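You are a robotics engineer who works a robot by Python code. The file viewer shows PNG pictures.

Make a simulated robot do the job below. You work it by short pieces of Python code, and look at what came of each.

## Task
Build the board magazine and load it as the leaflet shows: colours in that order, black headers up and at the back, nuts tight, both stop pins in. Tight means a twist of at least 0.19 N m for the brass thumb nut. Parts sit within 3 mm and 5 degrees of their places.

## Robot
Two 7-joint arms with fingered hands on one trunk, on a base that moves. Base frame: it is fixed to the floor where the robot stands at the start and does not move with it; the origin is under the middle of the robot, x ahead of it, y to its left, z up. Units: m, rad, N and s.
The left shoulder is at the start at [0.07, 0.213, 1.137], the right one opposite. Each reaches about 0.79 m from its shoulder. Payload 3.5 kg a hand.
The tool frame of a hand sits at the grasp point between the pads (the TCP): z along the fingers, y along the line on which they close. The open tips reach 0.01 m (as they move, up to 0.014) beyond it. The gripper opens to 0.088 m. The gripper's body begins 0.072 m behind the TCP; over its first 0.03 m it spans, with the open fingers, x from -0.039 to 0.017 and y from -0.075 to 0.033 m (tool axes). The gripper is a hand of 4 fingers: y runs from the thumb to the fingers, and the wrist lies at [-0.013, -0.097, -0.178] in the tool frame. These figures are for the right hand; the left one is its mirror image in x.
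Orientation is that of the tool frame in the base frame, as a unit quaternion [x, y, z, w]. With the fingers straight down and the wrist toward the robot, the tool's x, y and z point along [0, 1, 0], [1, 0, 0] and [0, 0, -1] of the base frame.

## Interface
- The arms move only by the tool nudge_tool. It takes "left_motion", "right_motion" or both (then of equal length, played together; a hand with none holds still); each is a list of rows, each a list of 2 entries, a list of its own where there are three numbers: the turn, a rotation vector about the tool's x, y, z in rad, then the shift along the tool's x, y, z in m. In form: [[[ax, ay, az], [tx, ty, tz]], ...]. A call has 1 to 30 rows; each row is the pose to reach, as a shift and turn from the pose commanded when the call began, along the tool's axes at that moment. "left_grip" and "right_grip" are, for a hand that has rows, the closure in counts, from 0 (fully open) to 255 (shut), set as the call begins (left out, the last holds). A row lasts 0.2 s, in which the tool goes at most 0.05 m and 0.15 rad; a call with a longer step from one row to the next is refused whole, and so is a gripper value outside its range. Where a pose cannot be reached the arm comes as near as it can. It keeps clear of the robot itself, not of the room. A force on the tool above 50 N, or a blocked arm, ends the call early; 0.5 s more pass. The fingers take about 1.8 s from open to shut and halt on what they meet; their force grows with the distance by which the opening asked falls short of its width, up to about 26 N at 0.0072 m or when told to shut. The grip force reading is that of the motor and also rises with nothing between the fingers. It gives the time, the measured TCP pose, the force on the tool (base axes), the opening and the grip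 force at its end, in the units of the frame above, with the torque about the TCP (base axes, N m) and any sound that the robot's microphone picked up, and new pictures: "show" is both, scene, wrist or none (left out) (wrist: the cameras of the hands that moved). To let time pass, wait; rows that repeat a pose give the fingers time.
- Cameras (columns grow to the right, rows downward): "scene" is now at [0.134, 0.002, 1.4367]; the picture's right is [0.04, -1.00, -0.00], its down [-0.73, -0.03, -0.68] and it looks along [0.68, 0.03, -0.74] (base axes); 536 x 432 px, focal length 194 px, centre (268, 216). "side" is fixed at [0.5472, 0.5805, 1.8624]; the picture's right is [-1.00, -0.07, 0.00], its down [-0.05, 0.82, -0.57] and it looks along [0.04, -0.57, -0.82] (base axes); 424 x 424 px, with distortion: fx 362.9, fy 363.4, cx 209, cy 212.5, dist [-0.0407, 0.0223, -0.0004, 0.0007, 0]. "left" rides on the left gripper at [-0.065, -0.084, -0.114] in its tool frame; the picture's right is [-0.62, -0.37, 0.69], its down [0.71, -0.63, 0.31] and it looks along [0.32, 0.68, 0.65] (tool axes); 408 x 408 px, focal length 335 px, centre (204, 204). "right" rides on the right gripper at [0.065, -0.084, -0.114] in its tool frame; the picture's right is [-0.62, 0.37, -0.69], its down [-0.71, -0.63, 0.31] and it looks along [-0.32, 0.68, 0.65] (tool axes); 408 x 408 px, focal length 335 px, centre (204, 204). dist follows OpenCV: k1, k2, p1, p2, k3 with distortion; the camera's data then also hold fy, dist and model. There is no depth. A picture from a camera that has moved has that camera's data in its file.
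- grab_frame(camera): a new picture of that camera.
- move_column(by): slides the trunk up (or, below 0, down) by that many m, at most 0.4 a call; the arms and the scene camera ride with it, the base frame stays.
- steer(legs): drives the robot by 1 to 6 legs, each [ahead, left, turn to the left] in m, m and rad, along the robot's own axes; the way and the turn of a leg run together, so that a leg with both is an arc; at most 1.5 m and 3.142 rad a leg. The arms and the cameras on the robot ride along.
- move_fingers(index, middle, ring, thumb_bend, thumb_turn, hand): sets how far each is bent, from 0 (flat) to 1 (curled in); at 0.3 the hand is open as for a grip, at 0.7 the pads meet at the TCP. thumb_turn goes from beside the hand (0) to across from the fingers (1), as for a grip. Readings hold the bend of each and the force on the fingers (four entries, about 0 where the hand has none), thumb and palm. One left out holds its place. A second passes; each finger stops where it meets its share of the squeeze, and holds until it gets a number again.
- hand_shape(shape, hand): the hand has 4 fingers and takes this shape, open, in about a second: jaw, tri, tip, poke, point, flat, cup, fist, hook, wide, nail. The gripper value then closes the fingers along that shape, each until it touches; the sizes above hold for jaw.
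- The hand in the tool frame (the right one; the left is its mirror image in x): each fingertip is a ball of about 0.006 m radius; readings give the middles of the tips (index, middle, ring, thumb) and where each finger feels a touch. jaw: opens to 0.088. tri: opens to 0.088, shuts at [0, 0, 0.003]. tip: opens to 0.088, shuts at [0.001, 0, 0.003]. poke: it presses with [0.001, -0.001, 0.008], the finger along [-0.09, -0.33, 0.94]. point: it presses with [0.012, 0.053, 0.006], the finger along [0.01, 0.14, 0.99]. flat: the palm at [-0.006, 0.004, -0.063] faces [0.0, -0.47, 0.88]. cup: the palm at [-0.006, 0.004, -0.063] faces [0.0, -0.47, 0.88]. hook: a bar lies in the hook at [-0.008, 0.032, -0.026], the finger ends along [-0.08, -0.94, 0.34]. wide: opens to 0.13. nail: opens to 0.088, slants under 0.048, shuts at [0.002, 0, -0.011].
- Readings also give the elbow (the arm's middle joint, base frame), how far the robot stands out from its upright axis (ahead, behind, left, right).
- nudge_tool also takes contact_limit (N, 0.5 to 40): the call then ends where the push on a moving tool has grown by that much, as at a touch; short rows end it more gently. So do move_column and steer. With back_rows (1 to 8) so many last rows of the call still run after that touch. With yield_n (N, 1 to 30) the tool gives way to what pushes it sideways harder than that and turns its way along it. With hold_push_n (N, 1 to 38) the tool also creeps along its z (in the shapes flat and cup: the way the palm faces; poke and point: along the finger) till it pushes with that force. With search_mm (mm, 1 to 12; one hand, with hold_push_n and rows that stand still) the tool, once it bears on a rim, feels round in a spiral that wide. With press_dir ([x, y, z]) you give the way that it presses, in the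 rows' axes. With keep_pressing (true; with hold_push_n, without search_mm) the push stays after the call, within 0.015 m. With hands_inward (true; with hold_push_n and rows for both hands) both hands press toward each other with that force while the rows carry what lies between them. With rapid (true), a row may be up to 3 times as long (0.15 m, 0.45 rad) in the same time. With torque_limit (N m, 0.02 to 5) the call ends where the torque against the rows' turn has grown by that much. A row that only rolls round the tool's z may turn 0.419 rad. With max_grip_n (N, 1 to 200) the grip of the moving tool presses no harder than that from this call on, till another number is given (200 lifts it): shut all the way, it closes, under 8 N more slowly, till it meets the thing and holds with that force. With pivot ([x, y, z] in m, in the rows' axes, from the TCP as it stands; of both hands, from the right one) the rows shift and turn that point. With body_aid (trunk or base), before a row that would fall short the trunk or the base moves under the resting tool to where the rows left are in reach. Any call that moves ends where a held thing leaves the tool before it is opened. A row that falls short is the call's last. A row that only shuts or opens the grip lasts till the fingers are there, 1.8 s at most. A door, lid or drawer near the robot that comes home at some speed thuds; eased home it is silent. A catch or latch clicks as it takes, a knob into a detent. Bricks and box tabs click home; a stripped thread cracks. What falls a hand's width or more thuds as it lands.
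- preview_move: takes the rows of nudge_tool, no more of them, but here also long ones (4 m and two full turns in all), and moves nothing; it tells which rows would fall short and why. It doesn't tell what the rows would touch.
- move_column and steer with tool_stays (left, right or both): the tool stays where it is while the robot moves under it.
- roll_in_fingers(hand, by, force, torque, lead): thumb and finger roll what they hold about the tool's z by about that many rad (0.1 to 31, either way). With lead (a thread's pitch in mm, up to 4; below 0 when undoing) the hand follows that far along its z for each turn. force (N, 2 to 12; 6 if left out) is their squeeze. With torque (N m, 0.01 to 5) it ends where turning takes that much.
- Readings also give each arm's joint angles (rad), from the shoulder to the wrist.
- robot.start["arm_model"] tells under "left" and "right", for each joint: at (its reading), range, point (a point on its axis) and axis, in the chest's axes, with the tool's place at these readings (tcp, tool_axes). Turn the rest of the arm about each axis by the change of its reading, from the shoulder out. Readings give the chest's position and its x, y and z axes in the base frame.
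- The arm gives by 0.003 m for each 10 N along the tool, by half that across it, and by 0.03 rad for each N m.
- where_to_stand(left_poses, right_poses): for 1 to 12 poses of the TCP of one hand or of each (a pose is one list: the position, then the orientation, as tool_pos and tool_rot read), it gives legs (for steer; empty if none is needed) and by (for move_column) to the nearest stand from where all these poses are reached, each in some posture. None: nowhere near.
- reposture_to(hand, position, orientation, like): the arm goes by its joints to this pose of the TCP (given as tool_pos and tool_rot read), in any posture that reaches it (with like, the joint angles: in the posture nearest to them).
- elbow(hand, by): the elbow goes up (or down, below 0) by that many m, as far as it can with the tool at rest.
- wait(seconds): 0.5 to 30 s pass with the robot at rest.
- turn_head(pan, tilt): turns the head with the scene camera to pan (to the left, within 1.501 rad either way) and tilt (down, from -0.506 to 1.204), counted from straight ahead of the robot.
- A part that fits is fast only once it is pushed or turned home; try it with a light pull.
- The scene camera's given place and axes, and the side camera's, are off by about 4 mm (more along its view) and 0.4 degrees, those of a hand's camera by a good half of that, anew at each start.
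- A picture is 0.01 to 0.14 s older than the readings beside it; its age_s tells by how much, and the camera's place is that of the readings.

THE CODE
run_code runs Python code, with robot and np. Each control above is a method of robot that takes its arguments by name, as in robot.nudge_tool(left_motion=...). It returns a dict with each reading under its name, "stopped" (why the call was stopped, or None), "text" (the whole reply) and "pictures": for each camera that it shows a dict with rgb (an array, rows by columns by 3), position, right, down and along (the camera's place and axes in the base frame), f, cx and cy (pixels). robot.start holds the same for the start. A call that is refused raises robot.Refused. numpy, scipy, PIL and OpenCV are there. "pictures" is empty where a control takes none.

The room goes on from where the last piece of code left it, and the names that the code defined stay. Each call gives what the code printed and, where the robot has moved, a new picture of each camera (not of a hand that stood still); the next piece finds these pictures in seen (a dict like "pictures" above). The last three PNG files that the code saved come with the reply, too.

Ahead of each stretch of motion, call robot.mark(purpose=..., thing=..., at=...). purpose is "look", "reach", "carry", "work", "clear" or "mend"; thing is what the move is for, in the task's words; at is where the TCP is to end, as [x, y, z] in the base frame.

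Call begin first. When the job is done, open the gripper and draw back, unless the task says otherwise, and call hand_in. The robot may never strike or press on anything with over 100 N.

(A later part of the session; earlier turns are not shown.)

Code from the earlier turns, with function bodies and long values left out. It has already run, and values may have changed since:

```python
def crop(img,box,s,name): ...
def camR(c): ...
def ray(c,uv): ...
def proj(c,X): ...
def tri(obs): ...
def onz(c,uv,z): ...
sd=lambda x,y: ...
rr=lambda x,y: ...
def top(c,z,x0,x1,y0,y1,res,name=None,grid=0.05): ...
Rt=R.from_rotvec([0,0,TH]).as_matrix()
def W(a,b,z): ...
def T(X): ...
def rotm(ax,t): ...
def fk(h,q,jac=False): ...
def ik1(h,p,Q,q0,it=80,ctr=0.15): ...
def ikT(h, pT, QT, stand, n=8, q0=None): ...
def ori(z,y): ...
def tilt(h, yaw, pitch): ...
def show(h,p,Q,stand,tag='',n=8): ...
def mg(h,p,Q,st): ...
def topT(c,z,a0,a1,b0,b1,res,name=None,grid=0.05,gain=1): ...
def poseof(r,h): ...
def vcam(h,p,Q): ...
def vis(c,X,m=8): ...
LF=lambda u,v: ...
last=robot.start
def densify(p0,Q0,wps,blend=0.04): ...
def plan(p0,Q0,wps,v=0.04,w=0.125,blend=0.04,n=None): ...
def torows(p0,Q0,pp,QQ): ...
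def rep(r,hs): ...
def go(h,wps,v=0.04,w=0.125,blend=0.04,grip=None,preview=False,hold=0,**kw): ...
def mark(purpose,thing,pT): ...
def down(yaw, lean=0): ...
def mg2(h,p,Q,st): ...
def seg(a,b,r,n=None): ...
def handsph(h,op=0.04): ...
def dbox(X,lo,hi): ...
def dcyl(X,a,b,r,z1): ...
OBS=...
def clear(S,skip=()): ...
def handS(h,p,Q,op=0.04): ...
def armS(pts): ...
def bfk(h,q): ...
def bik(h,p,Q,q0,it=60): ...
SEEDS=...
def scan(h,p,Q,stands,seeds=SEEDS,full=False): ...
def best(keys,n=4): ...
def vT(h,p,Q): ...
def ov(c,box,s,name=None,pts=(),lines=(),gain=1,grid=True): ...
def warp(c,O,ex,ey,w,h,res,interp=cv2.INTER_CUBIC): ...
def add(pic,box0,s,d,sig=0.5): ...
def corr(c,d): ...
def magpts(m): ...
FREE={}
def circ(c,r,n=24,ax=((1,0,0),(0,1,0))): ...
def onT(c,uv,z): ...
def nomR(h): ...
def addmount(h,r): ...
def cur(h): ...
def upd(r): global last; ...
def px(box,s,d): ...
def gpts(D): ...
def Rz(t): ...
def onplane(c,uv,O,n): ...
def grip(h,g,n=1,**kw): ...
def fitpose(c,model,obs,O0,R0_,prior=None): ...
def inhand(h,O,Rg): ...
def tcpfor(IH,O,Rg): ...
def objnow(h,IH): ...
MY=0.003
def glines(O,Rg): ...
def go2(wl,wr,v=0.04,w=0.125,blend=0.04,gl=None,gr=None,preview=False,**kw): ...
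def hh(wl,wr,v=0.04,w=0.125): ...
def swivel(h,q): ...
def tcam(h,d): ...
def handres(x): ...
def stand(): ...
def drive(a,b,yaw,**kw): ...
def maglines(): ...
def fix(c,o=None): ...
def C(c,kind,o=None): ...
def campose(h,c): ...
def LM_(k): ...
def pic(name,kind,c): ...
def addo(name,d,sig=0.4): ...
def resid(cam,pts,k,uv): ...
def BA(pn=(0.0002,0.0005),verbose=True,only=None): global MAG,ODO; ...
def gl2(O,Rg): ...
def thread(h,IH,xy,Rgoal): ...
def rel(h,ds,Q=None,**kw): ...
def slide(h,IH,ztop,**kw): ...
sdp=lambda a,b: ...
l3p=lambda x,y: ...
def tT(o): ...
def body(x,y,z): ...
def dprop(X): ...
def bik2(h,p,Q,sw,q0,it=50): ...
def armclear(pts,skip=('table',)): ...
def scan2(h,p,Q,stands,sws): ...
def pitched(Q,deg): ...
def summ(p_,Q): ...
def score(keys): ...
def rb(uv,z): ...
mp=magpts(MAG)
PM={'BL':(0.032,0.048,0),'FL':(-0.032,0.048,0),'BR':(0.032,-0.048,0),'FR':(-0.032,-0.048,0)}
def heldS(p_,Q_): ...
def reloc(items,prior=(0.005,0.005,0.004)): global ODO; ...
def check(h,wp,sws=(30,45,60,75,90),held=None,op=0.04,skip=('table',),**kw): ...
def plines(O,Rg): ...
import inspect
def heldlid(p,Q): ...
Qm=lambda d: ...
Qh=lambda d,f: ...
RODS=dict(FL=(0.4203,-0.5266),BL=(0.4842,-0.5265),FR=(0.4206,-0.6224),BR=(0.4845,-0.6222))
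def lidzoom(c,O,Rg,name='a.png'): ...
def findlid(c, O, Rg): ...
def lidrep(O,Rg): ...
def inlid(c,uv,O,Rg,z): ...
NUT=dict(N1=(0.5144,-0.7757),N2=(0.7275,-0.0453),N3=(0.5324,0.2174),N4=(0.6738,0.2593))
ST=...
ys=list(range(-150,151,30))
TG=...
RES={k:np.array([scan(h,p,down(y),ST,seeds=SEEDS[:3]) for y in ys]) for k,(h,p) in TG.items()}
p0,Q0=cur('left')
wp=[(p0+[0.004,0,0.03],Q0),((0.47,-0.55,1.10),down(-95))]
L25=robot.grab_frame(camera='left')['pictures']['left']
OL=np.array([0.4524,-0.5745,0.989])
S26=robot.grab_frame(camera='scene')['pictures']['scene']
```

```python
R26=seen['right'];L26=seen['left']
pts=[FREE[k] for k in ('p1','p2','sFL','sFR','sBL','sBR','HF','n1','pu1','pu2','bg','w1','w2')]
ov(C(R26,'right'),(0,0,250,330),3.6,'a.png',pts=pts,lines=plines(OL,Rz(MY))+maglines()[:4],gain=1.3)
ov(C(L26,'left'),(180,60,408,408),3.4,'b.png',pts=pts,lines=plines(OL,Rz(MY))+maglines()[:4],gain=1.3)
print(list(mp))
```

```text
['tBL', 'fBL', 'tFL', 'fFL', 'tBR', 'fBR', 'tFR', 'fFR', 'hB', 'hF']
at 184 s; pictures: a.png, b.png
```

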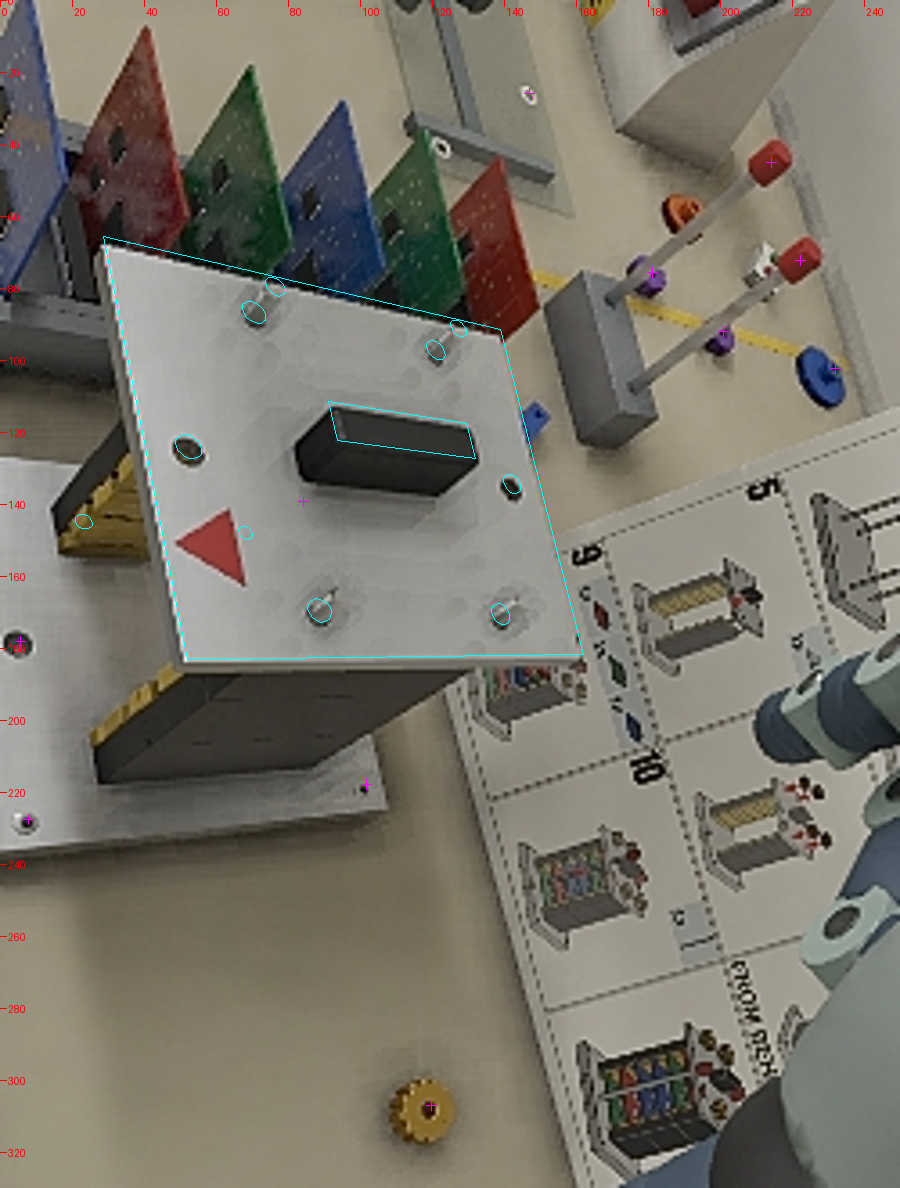

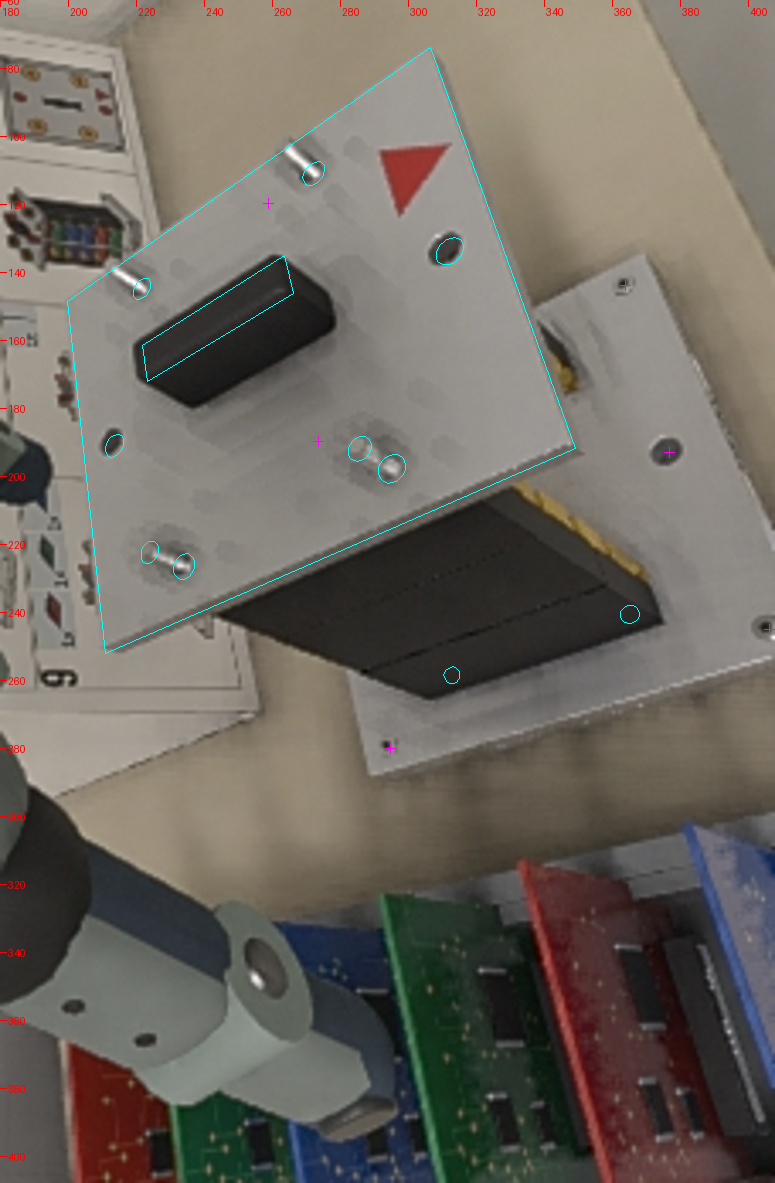

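```python
for k in ('PF','PB','tri','cFL','cFR','cBL','cBR'): FREE['L'+k]=OL+Rz(MY)@np.array(PM[k])
oR=px((0,0),3.6,{'HF':(18,643),'sFR':(26,823),'sBR':(363,788),'p1':(770,163),'p2':(799,261),'n1':(429,1109),'LPF':(189,450),'LPB':(511,487),'Ltri':(175,542),'w1':(441,148) })
del oR['w1']
oLf=px((180,60),3.4,{'HF':(666,451),'sFR':(624,285),'sFL':(766,628),'sBL':(387,745),'LPF':(446,248),'LPB':(112,442),'Ltri':(452,143)})
reloc([(R26,'right',oR),(L26,'left',oLf)])
cR=C(R26,'right');cL=C(L26,'left')
BT={}
for k,(l,r_) in {'b1':(None,(66,184)),'r1':((146,27),(188,215)),'g1':((251,66),(292,243)),'b2':((343,101),(385,265)),'g2':((425,131),(467,287)),'r2':((498,158),(538,305))}.items():
    print(k,None if l is None else onT(cR,np.array(l)/3.6,0.927),onT(cR,np.array(r_)/3.6,0.927))
for k,uvR,uvL in (('b1',(66,184),(686,826)),('r1',(188,215),(522,862)),('g1',(292,243),(384,896))):
    print(k,tri([(cR,np.array(uvR)/3.6),(cL,np.array(uvL)/3.4+[180,60])]))
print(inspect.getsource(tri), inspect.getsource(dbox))
```

```text
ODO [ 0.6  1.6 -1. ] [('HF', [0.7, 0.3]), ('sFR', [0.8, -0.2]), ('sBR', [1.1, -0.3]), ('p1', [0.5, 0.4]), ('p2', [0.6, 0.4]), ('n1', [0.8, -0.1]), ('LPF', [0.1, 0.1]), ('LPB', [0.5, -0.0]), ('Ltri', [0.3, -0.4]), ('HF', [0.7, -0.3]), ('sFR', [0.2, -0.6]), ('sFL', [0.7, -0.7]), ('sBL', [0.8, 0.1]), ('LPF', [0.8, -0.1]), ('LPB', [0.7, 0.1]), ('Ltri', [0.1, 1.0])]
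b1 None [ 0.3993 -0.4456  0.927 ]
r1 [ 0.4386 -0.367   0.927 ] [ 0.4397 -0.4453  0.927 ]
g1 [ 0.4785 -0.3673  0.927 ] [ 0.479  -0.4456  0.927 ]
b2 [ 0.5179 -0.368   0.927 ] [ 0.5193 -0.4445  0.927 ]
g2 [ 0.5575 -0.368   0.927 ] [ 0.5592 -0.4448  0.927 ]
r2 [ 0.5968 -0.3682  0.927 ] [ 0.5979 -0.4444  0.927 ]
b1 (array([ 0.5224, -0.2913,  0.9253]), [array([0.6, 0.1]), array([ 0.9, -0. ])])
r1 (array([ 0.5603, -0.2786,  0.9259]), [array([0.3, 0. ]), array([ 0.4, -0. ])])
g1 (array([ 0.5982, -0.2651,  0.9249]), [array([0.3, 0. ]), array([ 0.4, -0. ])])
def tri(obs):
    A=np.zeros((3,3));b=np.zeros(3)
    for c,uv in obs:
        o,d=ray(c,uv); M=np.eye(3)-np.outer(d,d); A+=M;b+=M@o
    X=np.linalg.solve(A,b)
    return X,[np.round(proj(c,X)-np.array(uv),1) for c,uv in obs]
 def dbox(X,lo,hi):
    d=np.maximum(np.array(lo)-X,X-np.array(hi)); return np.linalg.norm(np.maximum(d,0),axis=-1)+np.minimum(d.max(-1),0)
at 184 s; pictures: none, as the robot has not moved
```

```python
OBS['mag']=lambda X:np.minimum(dbox(X,(0.41,-0.63,0.82),(0.494,-0.519,0.985)),dbox(X,(0.377,-0.648,0.8),(0.522,-0.501,0.837)))
OBS['lid']=lambda X:dbox(X,(0.3795,-0.637,0.981),(0.5155,-0.512,0.989))
OBS['handle']=lambda X:dbox(X,(0.423,-0.5805,0.989),(0.470,-0.5685,1.013))
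for k,(a,b) in RODS.items(): OBS['rod'+k]=(lambda a,b:lambda X:dbox(X,(a-0.011,b-0.011,0.989),(a+0.011,b+0.011,1.004)))(a,b)
def handsph(h,op=0.04,shape=None):
    shape=shape or last[h+'_shape'];S=[];y=op/2+0.006
    for i,x in enumerate((0.005,-0.009,-0.023)):
        xx=x*1.4+0.002
        if (shape in('tip','nail') and i>0) or (shape=='tri' and i>1): S+=seg((x,-0.003,-0.037),(xx,0.026,-0.03),0.009)+seg((xx,0.026,-0.03),(xx,0.024,-0.06),0.009)
        else: S+=seg((x if shape=='jaw' else x-0.004,y,0.002),(xx,0.03+0.4*y,-0.028),0.008)+seg((xx,0.03+0.4*y,-0.028),(xx,0.024,-0.06),0.009)
    S+=seg((0,-y,0.002),(0,-0.025-0.45*y,-0.04),0.009)+seg((0,-0.025-0.45*y,-0.04),(-0.003,-0.035,-0.08),0.014)
    for x in (0.0,-0.022): S+=seg((x,0.012,-0.068),(x,-0.04,-0.1),0.018)
    S+=seg((-0.013,-0.05,-0.115),(-0.013,-0.097,-0.178),0.034)
    S+=[np.array([0.069,-0.092,-0.122,0.02])]+seg((0.06,-0.095,-0.125),(0.01,-0.07,-0.135),0.012)
    S=np.array(S)
    if h=='left': S[:,0]*=-1
    return S
stn=stand()
for h,k in (('left','FR'),('left','BR'),('right','FR'),('right','BR'),('left','FL'),('left','BL')):
    ys=range(-140,-39,20) if h=='left' else range(20,121,20)
    print(h,k,[(y,round(float(scan(h,(*RODS[k],1.0),down(y),[stn],seeds=SEEDS[:3])[0]),2),round(1000*clear(handS(h,(*RODS[k],0.9985),down(y),0.03),('table','lid','mag','rod'+k))[0])) for y in ys])
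wl=[((0.52,-0.30,1.08),down(-55)),((*NUT['N2'],0.92),down(-25)),((*NUT['N2'],0.875),down(-25))]
wl[1]=((0.71,-0.06,0.93),down(-25))
wr=[((0.47,-0.79,1.0),down(30)),((*NUT['N1'],0.875),down(25))]
check('left',wl);check('right',wr)
```

```text
left FR [(-140, 0.21, 15), (-120, 0.3, 9), (-100, 0.33, 6), (-80, 0.25, 8), (-60, 0.16, 16), (-40, 0.02, 19)]
left BR [(-140, 0.21, 19), (-120, 0.3, 25), (-100, 0.36, 16), (-80, 0.33, 9), (-60, 0.2, 9), (-40, 0.1, 15)]
right FR [(20, 0.3, 15), (40, 0.42, 8), (60, 0.56, 3), (80, 0.7, 2), (100, 0.77, 10), (120, 0.58, 7)]
right BR [(20, 0.53, 21), (40, 0.66, 25), (60, 0.82, 20), (80, 0.78, 8), (100, 0.64, 3), (120, 0.52, 9)]
left FL [(-140, 0.51, 7), (-120, 0.62, 7), (-100, 0.51, 10), (-80, 0.42, 2), (-60, 0.37, 3), (-40, 0.21, 8)]
left BL [(-140, 0.49, 12), (-120, 0.63, 9), (-100, 0.68, 4), (-80, 0.57, 8), (-60, 0.5, 19), (-40, 0.36, 25)]
[ 0.426 -0.432  1.098] 102 rodFL [ 0.04  0.04  0.04  0.05 -1.  ] [238. 238. 238. 238. 233.] 
[ 0.468 -0.373  1.09 ] 138 rodBL [-1. -1. -1. -1. -1.] [289. 289. 289. 290. 283.] 
[ 0.514 -0.309  1.079] 145 rack [-1. -1. -1. -1. -1.] [325. 282. 251. 242. 254.] 
[ 0.559 -0.251  1.05 ] 143 rack [0.07 0.07 0.07 0.08 0.08] [301. 247. 210. 192. 196.] 
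[ 0.603 -0.195  1.015] 158 sample [ 0.22  0.14  0.08  0.17 -1.  ] [274. 222. 185. 167. 165.] 
[ 0.647 -0.14   0.98 ] 107 sample [ 0.32  0.18 -1.    0.4  -1.  ] [245. 205. 172. 156. 139.] 
[ 0.691 -0.084  0.945] 63 sample [ 0.45  0.32  0.16  0.39 -1.  ] [195. 195. 169. 157. 132.] 
[ 0.722 -0.05   0.891] 32 sample [ 0.79  0.8   0.94 -1.   -1.  ] [143. 143. 143. 149. 160.] 
[ 0.728 -0.045  0.875] 27 sample [ 0.91  0.99  1.01  0.04 -1.  ] [131. 131. 131. 131. 160.] 
16 rows; left hand would fall short: row 2, 3, 4, 5, 6, 7, 8 (row 2: joint 4 at its end (1 is at the shoulder); short by 0.012 m and 0.017 rad; another posture of the arm reaches the last pose; with body_aid the robot looks for a place from which the rows are in reach)
left fingertips at the last pose, as now bent (base frame): [[0.751, 0.186, 0.872], [0.7, 0.199, 0.913], [0.698, 0.213, 0.921], [0.652, 0.197, 0.873]]
[ 0.356 -0.749  1.162] 133 rwall [ 0.03 -1.    0.04  0.33  0.12] [131. 130. 131. 131. 116.] 
[ 0.394 -0.763  1.107] 122 rwall [0.27 0.27 0.4  0.48 0.17] [121. 121. 121. 119. 111.] 
[ 0.435 -0.777  1.049] 111 rwall [0.56 0.61 0.8  0.52 0.23] [109. 109. 109. 109. 102.] 
[ 0.473 -0.787  0.988] 80 prop [0.84 0.92 0.91 0.58 0.31] [103. 103. 103. 103.  91.] 
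[ 0.499 -0.781  0.92 ] 56 prop [0.98 1.04 0.99 0.69 0.44] [113. 113. 113. 110.  98.] 
[ 0.514 -0.776  0.875] 40 prop [0.89 0.9  0.86 0.75 0.52] [121. 121. 121. 118. 106.] 
[ 0.514 -0.776  0.875] 40 prop [0.89 0.9  0.86 0.75 0.52] [121. 121. 121. 118. 106.] 
11 rows; every row is in reach
right fingertips at the last pose, as now bent (base frame): [[0.772, -0.533, 0.874], [0.74, -0.575, 0.916], [0.747, -0.587, 0.922], [0.701, -0.602, 0.875]]
at 188 s; pictures: scene, side
```

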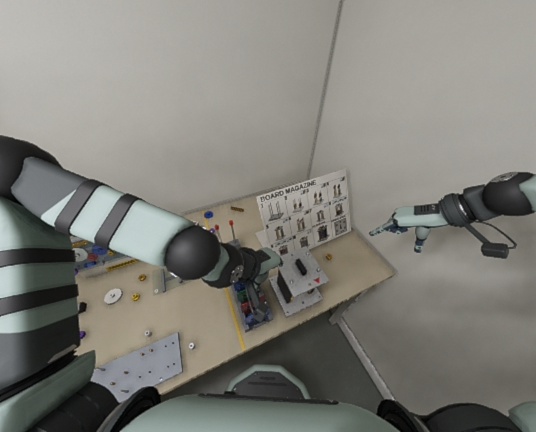

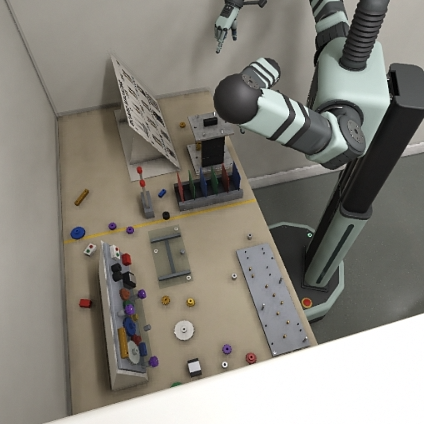

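```python
wl=[((0.52,-0.41,1.05),down(-62)),((0.61,-0.27,1.0),down(-48)),((0.71,-0.07,0.93),down(-25)),((*NUT['N2'],0.875),down(-25))]
check('left',wl)
go2(wl,wr,preview=True)
```

```text
[ 0.43  -0.441  1.093] 93 rodFL [ 0.08  0.08  0.08  0.09 -1.  ] [229. 229. 229. 229. 223.] 
[ 0.49  -0.42   1.065] 85 rodBL [ 0.16  0.17  0.17  0.18 -1.  ] [249. 249. 249. 249. 248.] 
[ 0.542 -0.376  1.038] 99 rack [0.22 0.22 0.23 0.24 0.17] [262. 262. 262. 262. 262.] 
[ 0.581 -0.315  1.016] 82 rack [0.25 0.25 0.26 0.27 0.28] [261. 261. 261. 249. 249.] 
[ 0.618 -0.253  0.994] 103 pin1 [0.33 0.33 0.34 0.35 0.34] [265. 264. 227. 208. 207.] 
[ 0.65  -0.189  0.972] 102 sample [ 0.44  0.44  0.45  0.46 -1.  ] [234. 232. 198. 180. 147.] 
[ 0.683 -0.125  0.949] 70 sample [ 0.5   0.43  0.44  0.52 -1.  ] [201. 201. 180. 166. 129.] 
[ 0.713 -0.066  0.917] 41 sample [ 0.63  0.57  0.72 -1.   -1.  ] [163. 163. 163. 159. 175.] 
[ 0.728 -0.045  0.875] 27 sample [ 0.91  0.99  1.01  0.04 -1.  ] [131. 131. 131. 131. 160.] 
[ 0.728 -0.045  0.875] 27 sample [ 0.91  0.99  1.01  0.04 -1.  ] [131. 131. 131. 131. 160.] 
17 rows; every row is in reach
left fingertips at the last pose, as now bent (base frame): [[0.751, 0.186, 0.872], [0.7, 0.199, 0.913], [0.698, 0.213, 0.921], [0.652, 0.197, 0.873]]
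17 rows; every row is in reach
left fingertips at the last pose, as now bent (base frame): [[0.751, 0.186, 0.872], [0.7, 0.199, 0.913], [0.698, 0.213, 0.921], [0.652, 0.197, 0.873]]
right fingertips at the last pose, as now bent (base frame): [[0.772, -0.533, 0.874], [0.74, -0.575, 0.916], [0.747, -0.587, 0.922], [0.701, -0.602, 0.875]]
at 192 s; pictures: scene, side
```

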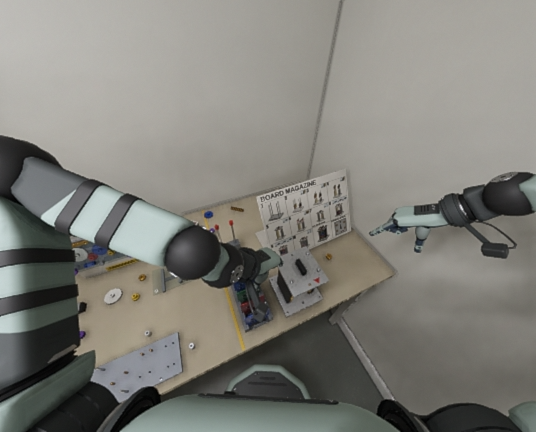

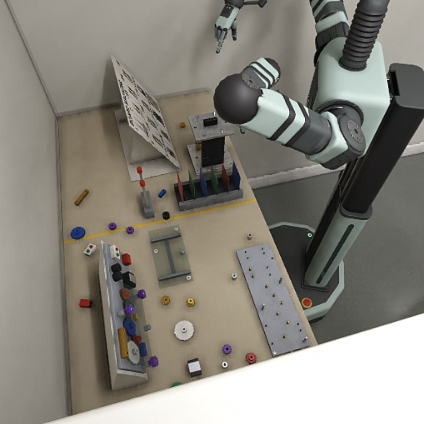

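```python
mark('reach','brass thumb nut',(*NUT['N2'],0.875))
r=go2(wl,wr,gl=153,gr=153)
print(r['left_fingertips'],r['right_fingertips'])
L27=robot.grab_frame(camera='left')['pictures']['left'];R27=robot.grab_frame(camera='right')['pictures']['right']
def nutl(c,z0=0.822,z1=0.835): return [circ((*c[:2],z1),0.011),circ((*c[:2],z1),0.003),circ((*c[:2],z0),0.011)]
def zoomat(c,X,half=50,s=10,name=None,**kw):
    u,v=[int(x) for x in np.round(proj(c,np.array(X)@Rt.T))];b=(u-half,v-half,u+half,v+half);print('box',b,'scale',s);return ov(c,b,s,name,**kw)
zoomat(C(L27,'left'),(*NUT['N2'],0.83),name='a.png',lines=nutl(NUT['N2']),gain=1.3)
zoomat(C(R27,'right'),(*NUT['N1'],0.83),name='b.png',lines=nutl(NUT['N1']),gain=1.3)
```

```text
left t196.8 T [ 0.7259 -0.0438  0.8745] F [0.3 0.1 0.4] M [-0.02 -0.02  0.  ] w 0.0341 gf 0.1 ff [0.1, 0.0, 0.0, 0.1, 0.0, 0.0] q [ 1.75  1.44  0.73  1.55  0.27  0.04 -1.45] stopped: None
right t196.8 T [ 0.5147 -0.7747  0.875 ] F [-0.3  0.2  0. ] M [ 0.01  0.01 -0.02] w 0.0346 gf 0.1 ff [0.1, 0.1, 0.1, 0.0, 0.1, 0.0] q [ 1.53  0.74  0.97  1.23  0.31 -0.34 -1.74] stopped: None
    left joints allow a turn about the tool's z of: [1.571, -2.269] | right joints allow a turn about the tool's z of: [2.269, -0.873]
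     left err mm [0.1 2.2 0.4] deg [ 0.1   0.23 -0.15] elbow [0.4387 0.0925 1.2512]
     right err mm [1.2 1.  0.2] deg [ 0.08 -0.05 -0.  ] elbow [ 0.202  -0.788   1.2298]
[[0.0, 0.0237, 0.0027], [0.0071, -0.0025, -0.0388], [0.021, -0.006, -0.0464], [0.0005, -0.0238, 0.0025]] [[0.0, 0.0232, 0.003], [-0.0067, -0.0035, -0.0402], [-0.0212, -0.0054, -0.0459], [0.0001, -0.0247, 0.0021]]
box (226, 226, 326, 326) scale 10
box (79, 238, 179, 338) scale 10
at 197 s; pictures: scene, right, left, side, a.png, b.png
```

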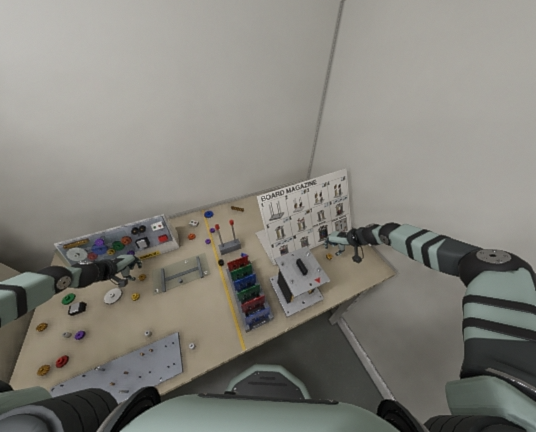

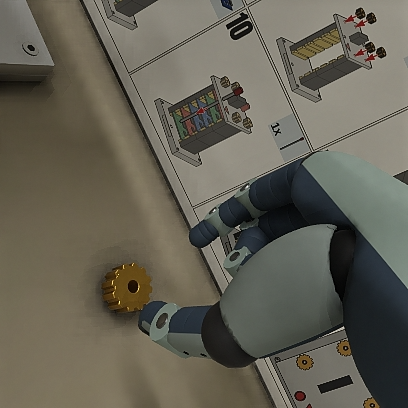

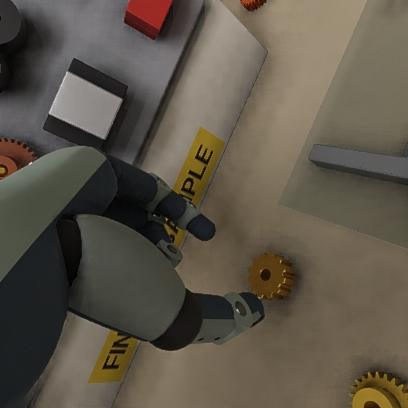

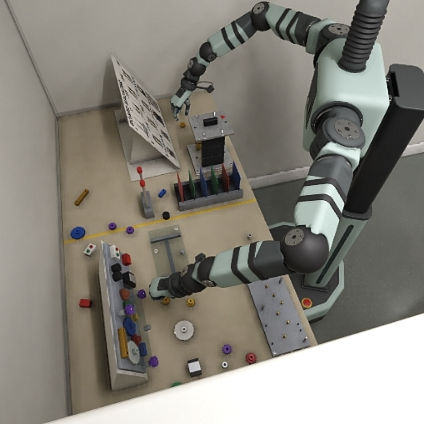

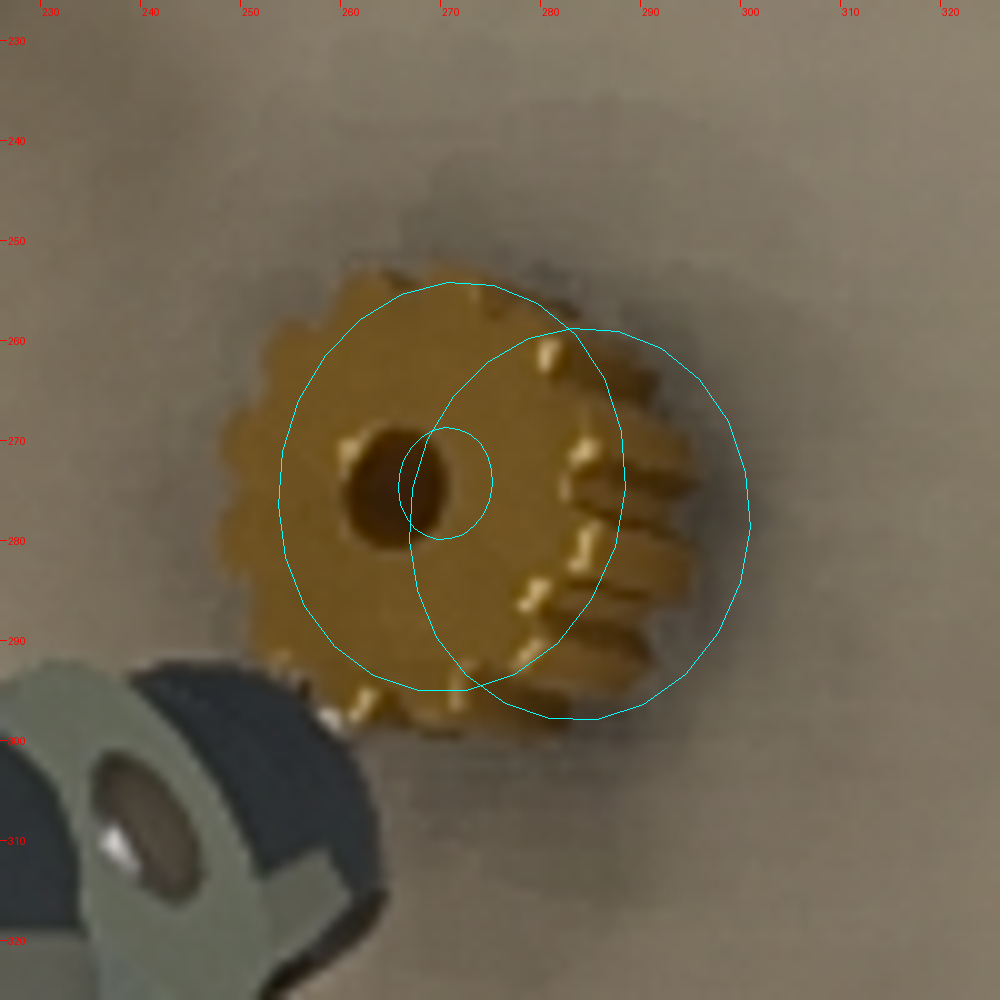

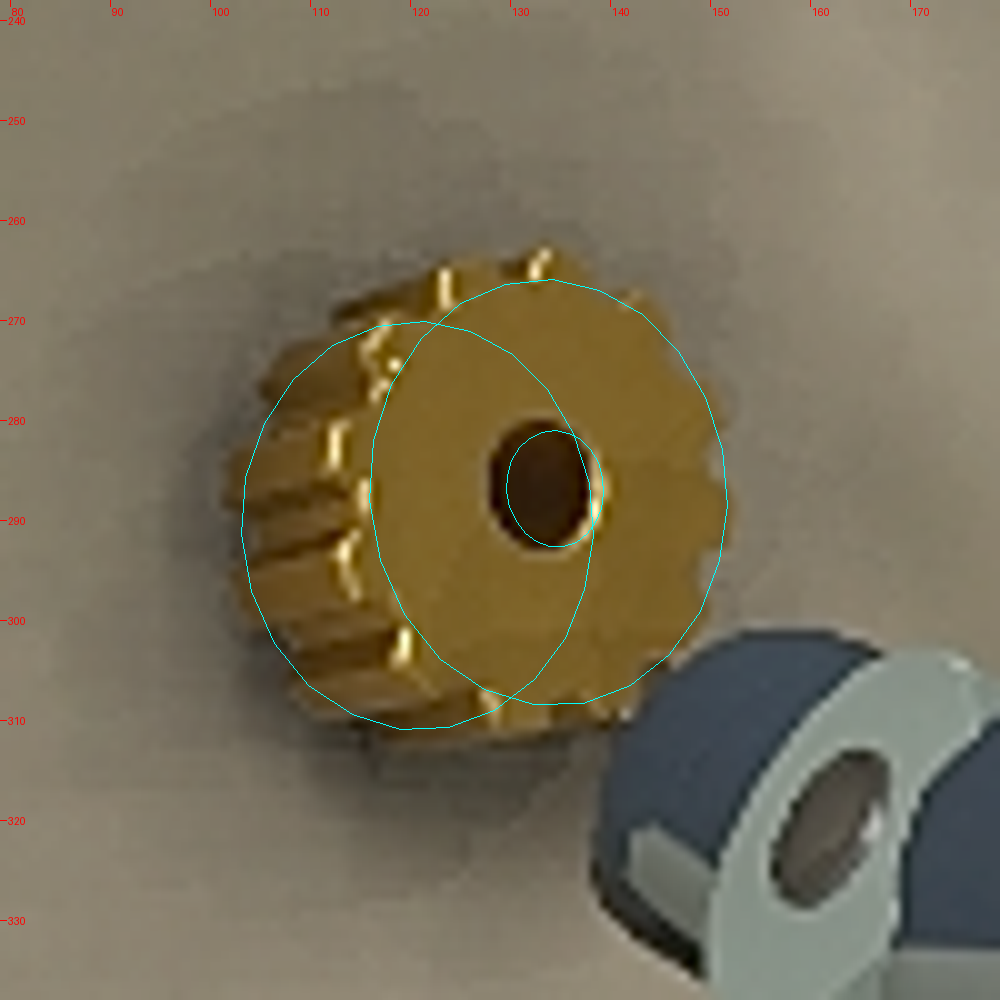

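```python
ZN=0.834
nL=onT(C(L27,'left'),(265.6,274.8),ZN);nR=onT(C(R27,'right'),(133.3,286.5),ZN);print(nL,nR)
gL=np.r_[nL[:2],0.8328];gR=np.r_[nR[:2],0.8328]
mark('reach','brass thumb nut',gL)
r=go2([(gL+[0,0,0.015],down(-25)),(gL,down(-25))],[(gR+[0,0,0.015],down(25)),(gR,down(25))],v=0.01,blend=0.005)
L28=robot.grab_frame(camera='left')['pictures']['left'];R28=robot.grab_frame(camera='right')['pictures']['right']
def nutl(c,H=0.012,Rg=np.eye(3)): 
    c=np.array(c);return [c+circ((0,0,0),0.012)@Rg.T,c+circ((0,0,0),0.003)@Rg.T,c+circ((0,0,-H),0.012)@Rg.T]
zoomat(C(L28,'left'),nL,60,8,name='a.png',lines=nutl(nL),gain=1.3)
zoomat(C(R28,'right'),nR,60,8,name='b.png',lines=nutl(nR),gain=1.3)
```

```text
[ 0.7309 -0.0436  0.834 ] [ 0.5144 -0.7754  0.834 ]
left t198.5 T [ 0.7302 -0.0448  0.8314] F [ 0.3 -0.3 -0.6] M [-0.    0.02 -0.01] w 0.0341 gf 0.0 ff [0.1, 0.0, 0.1, 0.1, 0.1, 0.1] q [ 1.56  1.31  0.69  1.42  0.04  0.03 -1.35] stopped: None
right t198.5 T [ 0.5141 -0.7763  0.8348] F [ 0.8 -0.6 -1.3] M [0.03 0.02 0.  ] w 0.0346 gf 0.1 ff [0.0, 0.0, 0.0, 0.0, 0.0, 0.1] q [ 1.42  0.69  0.96  1.11  0.22 -0.36 -1.75] stopped: None
    left joints allow a turn about the tool's z of: [1.222, -2.094] | right joints allow a turn about the tool's z of: [2.793, -0.698]
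     left err mm [ 0.4 -0.2 -0.6] deg [-0.2  -0.26  0.27] elbow [0.4633 0.0699 1.2356]
     right err mm [0.3 0.7 1.4] deg [-0.04  0.02  0.01] elbow [ 0.2105 -0.7774  1.2075]
box (158, 204, 278, 324) scale 8
box (125, 213, 245, 333) scale 8
at 198 s; pictures: scene, right, left, side, a.png, b.png
```

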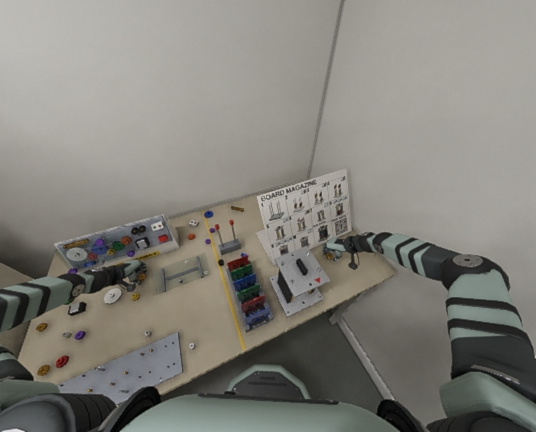

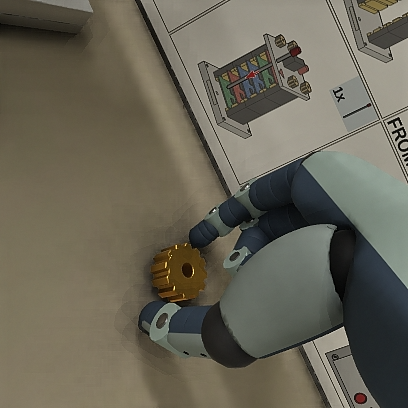

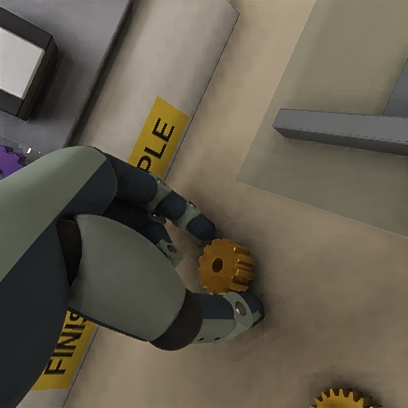

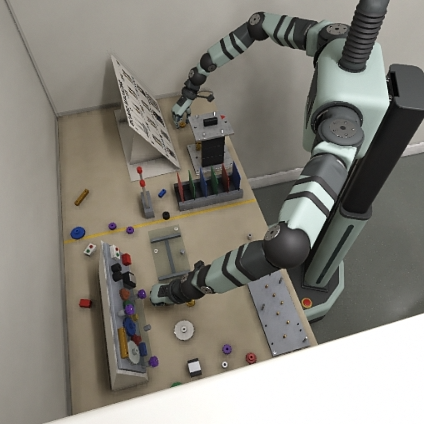

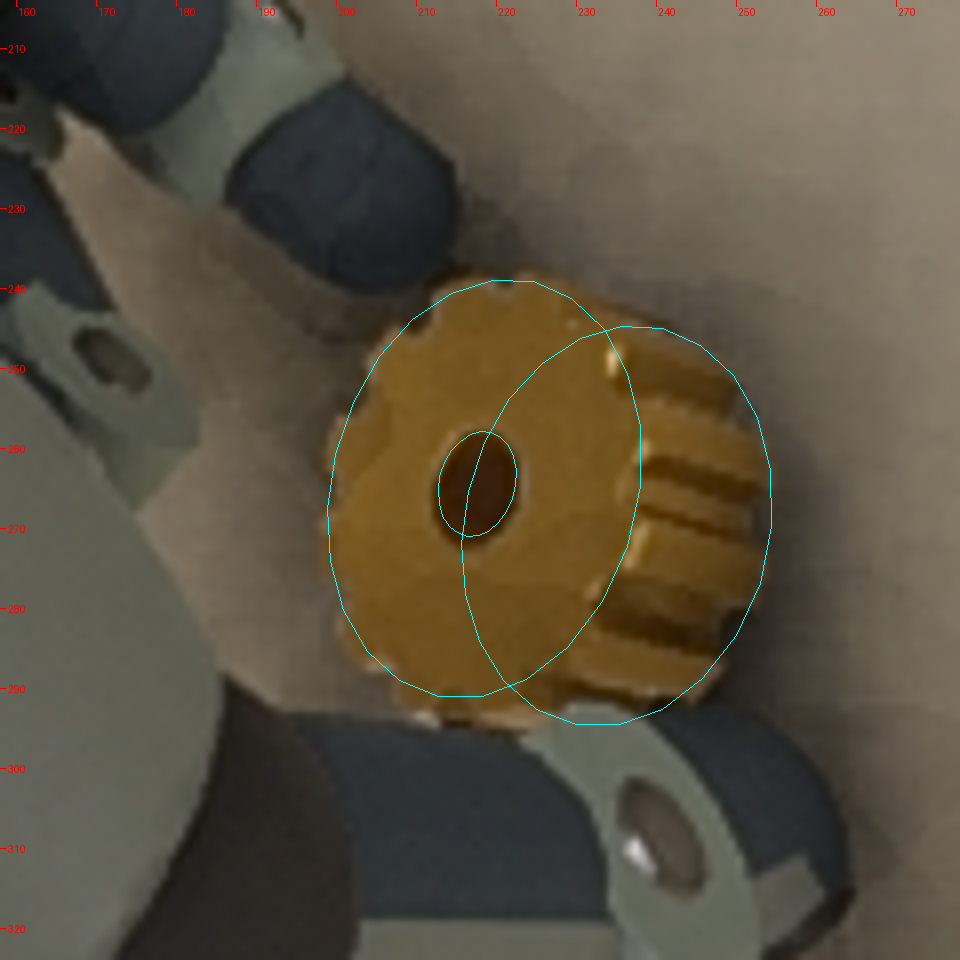

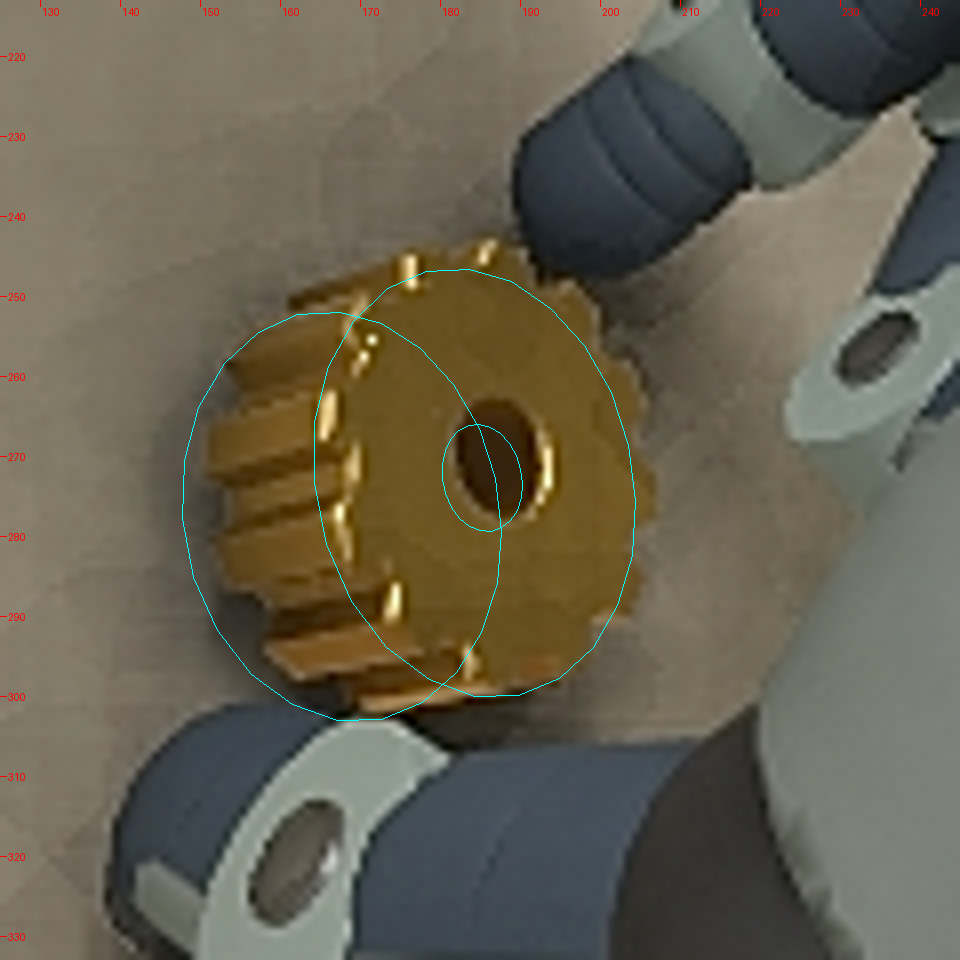

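```python
nL=onT(C(L28,'left'),(217.4,265.1),ZN);nR=onT(C(R28,'right'),(187.6,270.5),ZN)
a={}
for h,n in (('left',nL),('right',nR)):
    p,Q=cur(h);d=np.r_[n[:2],0.8328]-p;print(h,np.round(d*1000,1));a[h+'_motion']=[[[0,0,0],(Q.T@d*0.8).tolist()]]*8;a[h+'_grip']=255
mark('reach','brass thumb nut',gL)
r=upd(robot.nudge_tool(**a,max_grip_n=7));rep(r,['left','right'])
print(r['left_fingertips'],r['right_fingertips'])
L29=robot.grab_frame(camera='left')['pictures']['left'];R29=robot.grab_frame(camera='right')['pictures']['right']
zoomat(C(L29,'left'),nL,60,8,name='a.png',lines=nutl(nL),gain=1.3)
zoomat(C(R29,'right'),nR,60,8,name='b.png',lines=nutl(nR),gain=1.3)
```

```text
left [-0.5  0.5  0.6]
right [ 1.4 -0.4 -1.4]
left t200.5 T [ 0.7302 -0.0446  0.8318] F [-0.6  0.3  0. ] M [-0.04 -0.02 -0.01] w 0.024 gf 2.8 ff [2.4, 0.1, 0.1, 0.1, 2.4, 0.0] q [ 1.57  1.31  0.68  1.43  0.05  0.03 -1.35] stopped: None
right t200.5 T [ 0.515  -0.777   0.8335] F [ 0.4 -0.4  0.6] M [-0.02  0.01 -0.01] w 0.0203 gf 7.0 ff [6.5, 0.1, 0.0, 0.0, 6.4, 0.0] q [ 1.41  0.68  0.96  1.09  0.22 -0.37 -1.75] stopped: None
    left_mean force: [0.08, -0.11, -0.02] | left_touch: [[-0.0021, 0.0136, 0.003], -, -, [-0.0013, -0.011, 0.0022]] | right_mean force: [0.03, 0.02, -0.02] | right_touch: [[-0.0004, 0.0108, 0.0024], -, -, [0.0005, -0.0133, 0.0019]] | left joints allow a turn about the tool's z of: [1.222, -2.094] | right joints allow a turn about the tool's z of: [2.618, -0.524]
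[[0.0009, 0.0183, 0.0037], [0.0068, -0.0028, -0.0458], [0.0215, -0.0049, -0.0519], [-0.0001, -0.0164, 0.0019]] [[-0.0005, 0.0137, 0.0029], [-0.0071, -0.0031, -0.0478], [-0.0216, -0.0049, -0.053], [-0.0003, -0.0177, 0.0021]]
box (155, 203, 275, 323) scale 8
box (128, 210, 248, 330) scale 8
at 200 s; pictures: scene, right, left, side, a.png, b.png
```

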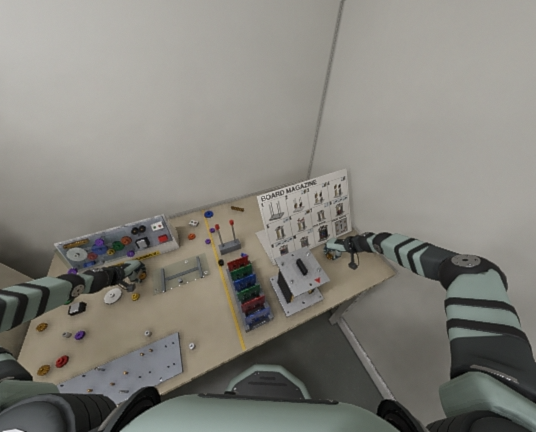

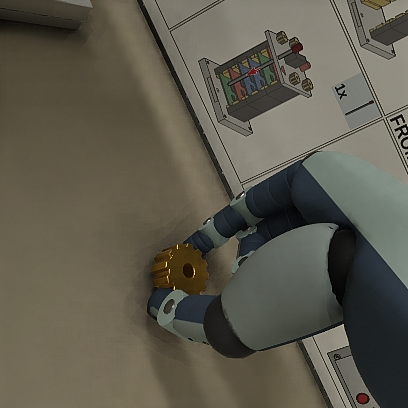

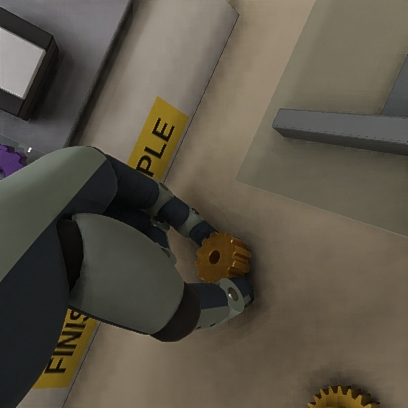

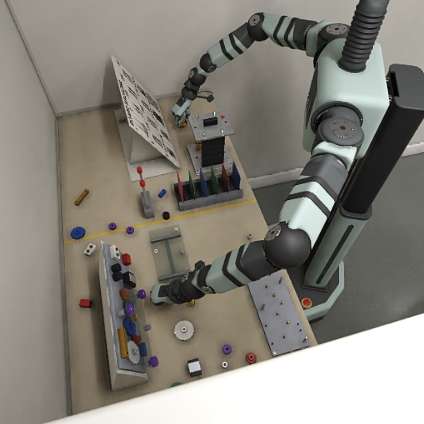

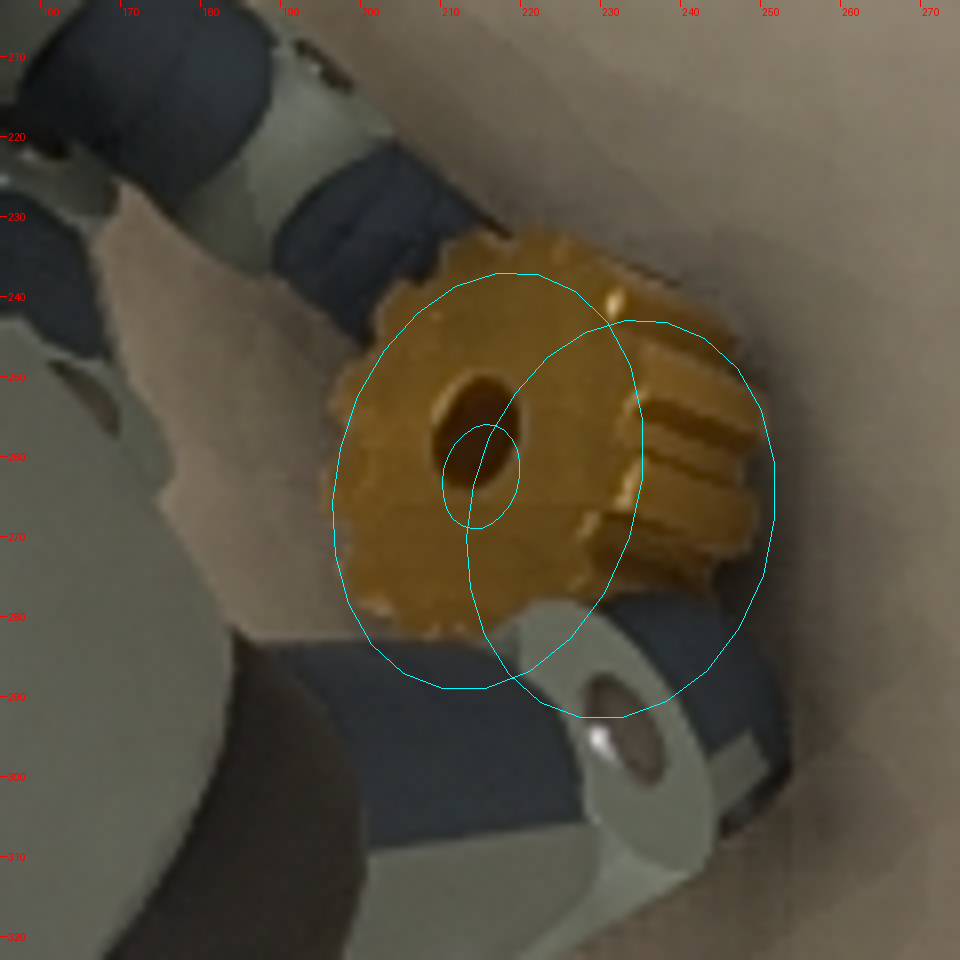

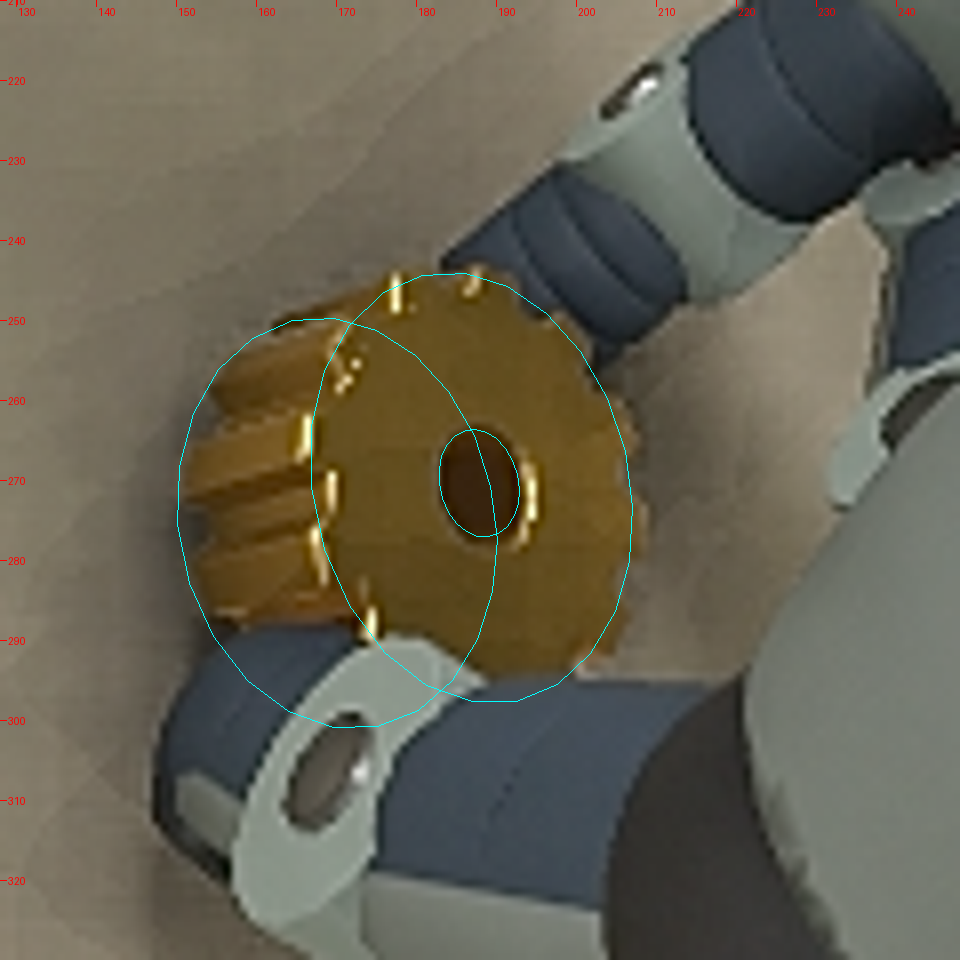

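```python
r=upd(robot.wait(seconds=0.5));rep(r,['left','right']);print(r['left_fingertips'],r['right_fingertips'])
L29=robot.grab_frame(camera='left')['pictures']['left']
def darkc(pic,uv,rad=11):
    # centre of the dark hole near uv
    A=pic['rgb'].astype(float).sum(2);u0,v0=uv
    for _ in range(3):
        vv,uu=np.mgrid[0:408,0:408];m=((uu+0.5-u0)**2+(vv+0.5-v0)**2<rad**2)
        lo=np.percentile(A[m],8);hi=np.percentile(A[m],80);w=np.clip((hi-A)/(hi-lo),0,1)*m;w=np.clip((w-0.25)/0.5,0,1)
        u0=(w*(uu+0.5)).sum()/w.sum();v0=(w*(vv+0.5)).sum()/w.sum()
    return np.array([u0,v0])
for h,pic,uv in (('left',L29,(214.5,257)),('right',R29,(188,270.5))):
    uv=darkc(pic,uv);n=onT(C(pic,h),uv,ZN);p,Q=campose(h,pic);print(h,uv,n,np.round(Q.T@(n-p)*1000,1))
zoomat(C(L29,'left'),nL,60,8,name='a.png',gain=1.3)
```

```text
left t201.0 T [ 0.7301 -0.0446  0.8318] F [-0.3  0.3 -0.1] M [-0.02 -0.    0.  ] w 0.0242 gf 3.5 ff [2.4, 0.0, 0.0, 0.1, 2.4, 0.1] q [ 1.57  1.31  0.68  1.43  0.05  0.03 -1.35] stopped: None
right t201.0 T [ 0.5151 -0.777   0.8335] F [ 0.9 -0.6 -0.7] M [-0.03  0.   -0.01] w 0.0202 gf 6.8 ff [6.4, 0.0, 0.0, 0.0, 6.3, 0.0] q [ 1.41  0.68  0.96  1.09  0.22 -0.37 -1.75] stopped: None
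    left_mean force: [-0.17, 0.09, -0.03] | left_touch: [[-0.0008, 0.0141, 0.0031], -, -, [-0.0012, -0.0109, 0.0022]] | right_mean force: [0.13, -0.12, -0.18] | right_touch: [[0.0001, 0.0114, 0.0031], -, -, [0.0004, -0.013, 0.0017]]
[[0.0009, 0.0183, 0.0037], [0.0068, -0.0028, -0.0458], [0.0215, -0.0049, -0.0519], [-0.0001, -0.0164, 0.0019]] [[-0.0005, 0.0137, 0.0029], [-0.0074, -0.0022, -0.0487], [-0.0216, -0.0044, -0.0551], [-0.0003, -0.0177, 0.0021]]
left [214.5858 257.38  ] [ 0.7325 -0.0452  0.834 ] [-0.9  3.  -2.6]
right [188.3142 271.0782] [ 0.5162 -0.7755  0.834 ] [-0.5 -0.1 -1.5]
box (155, 203, 275, 323) scale 8
at 201 s; pictures: scene, side, a.png
```

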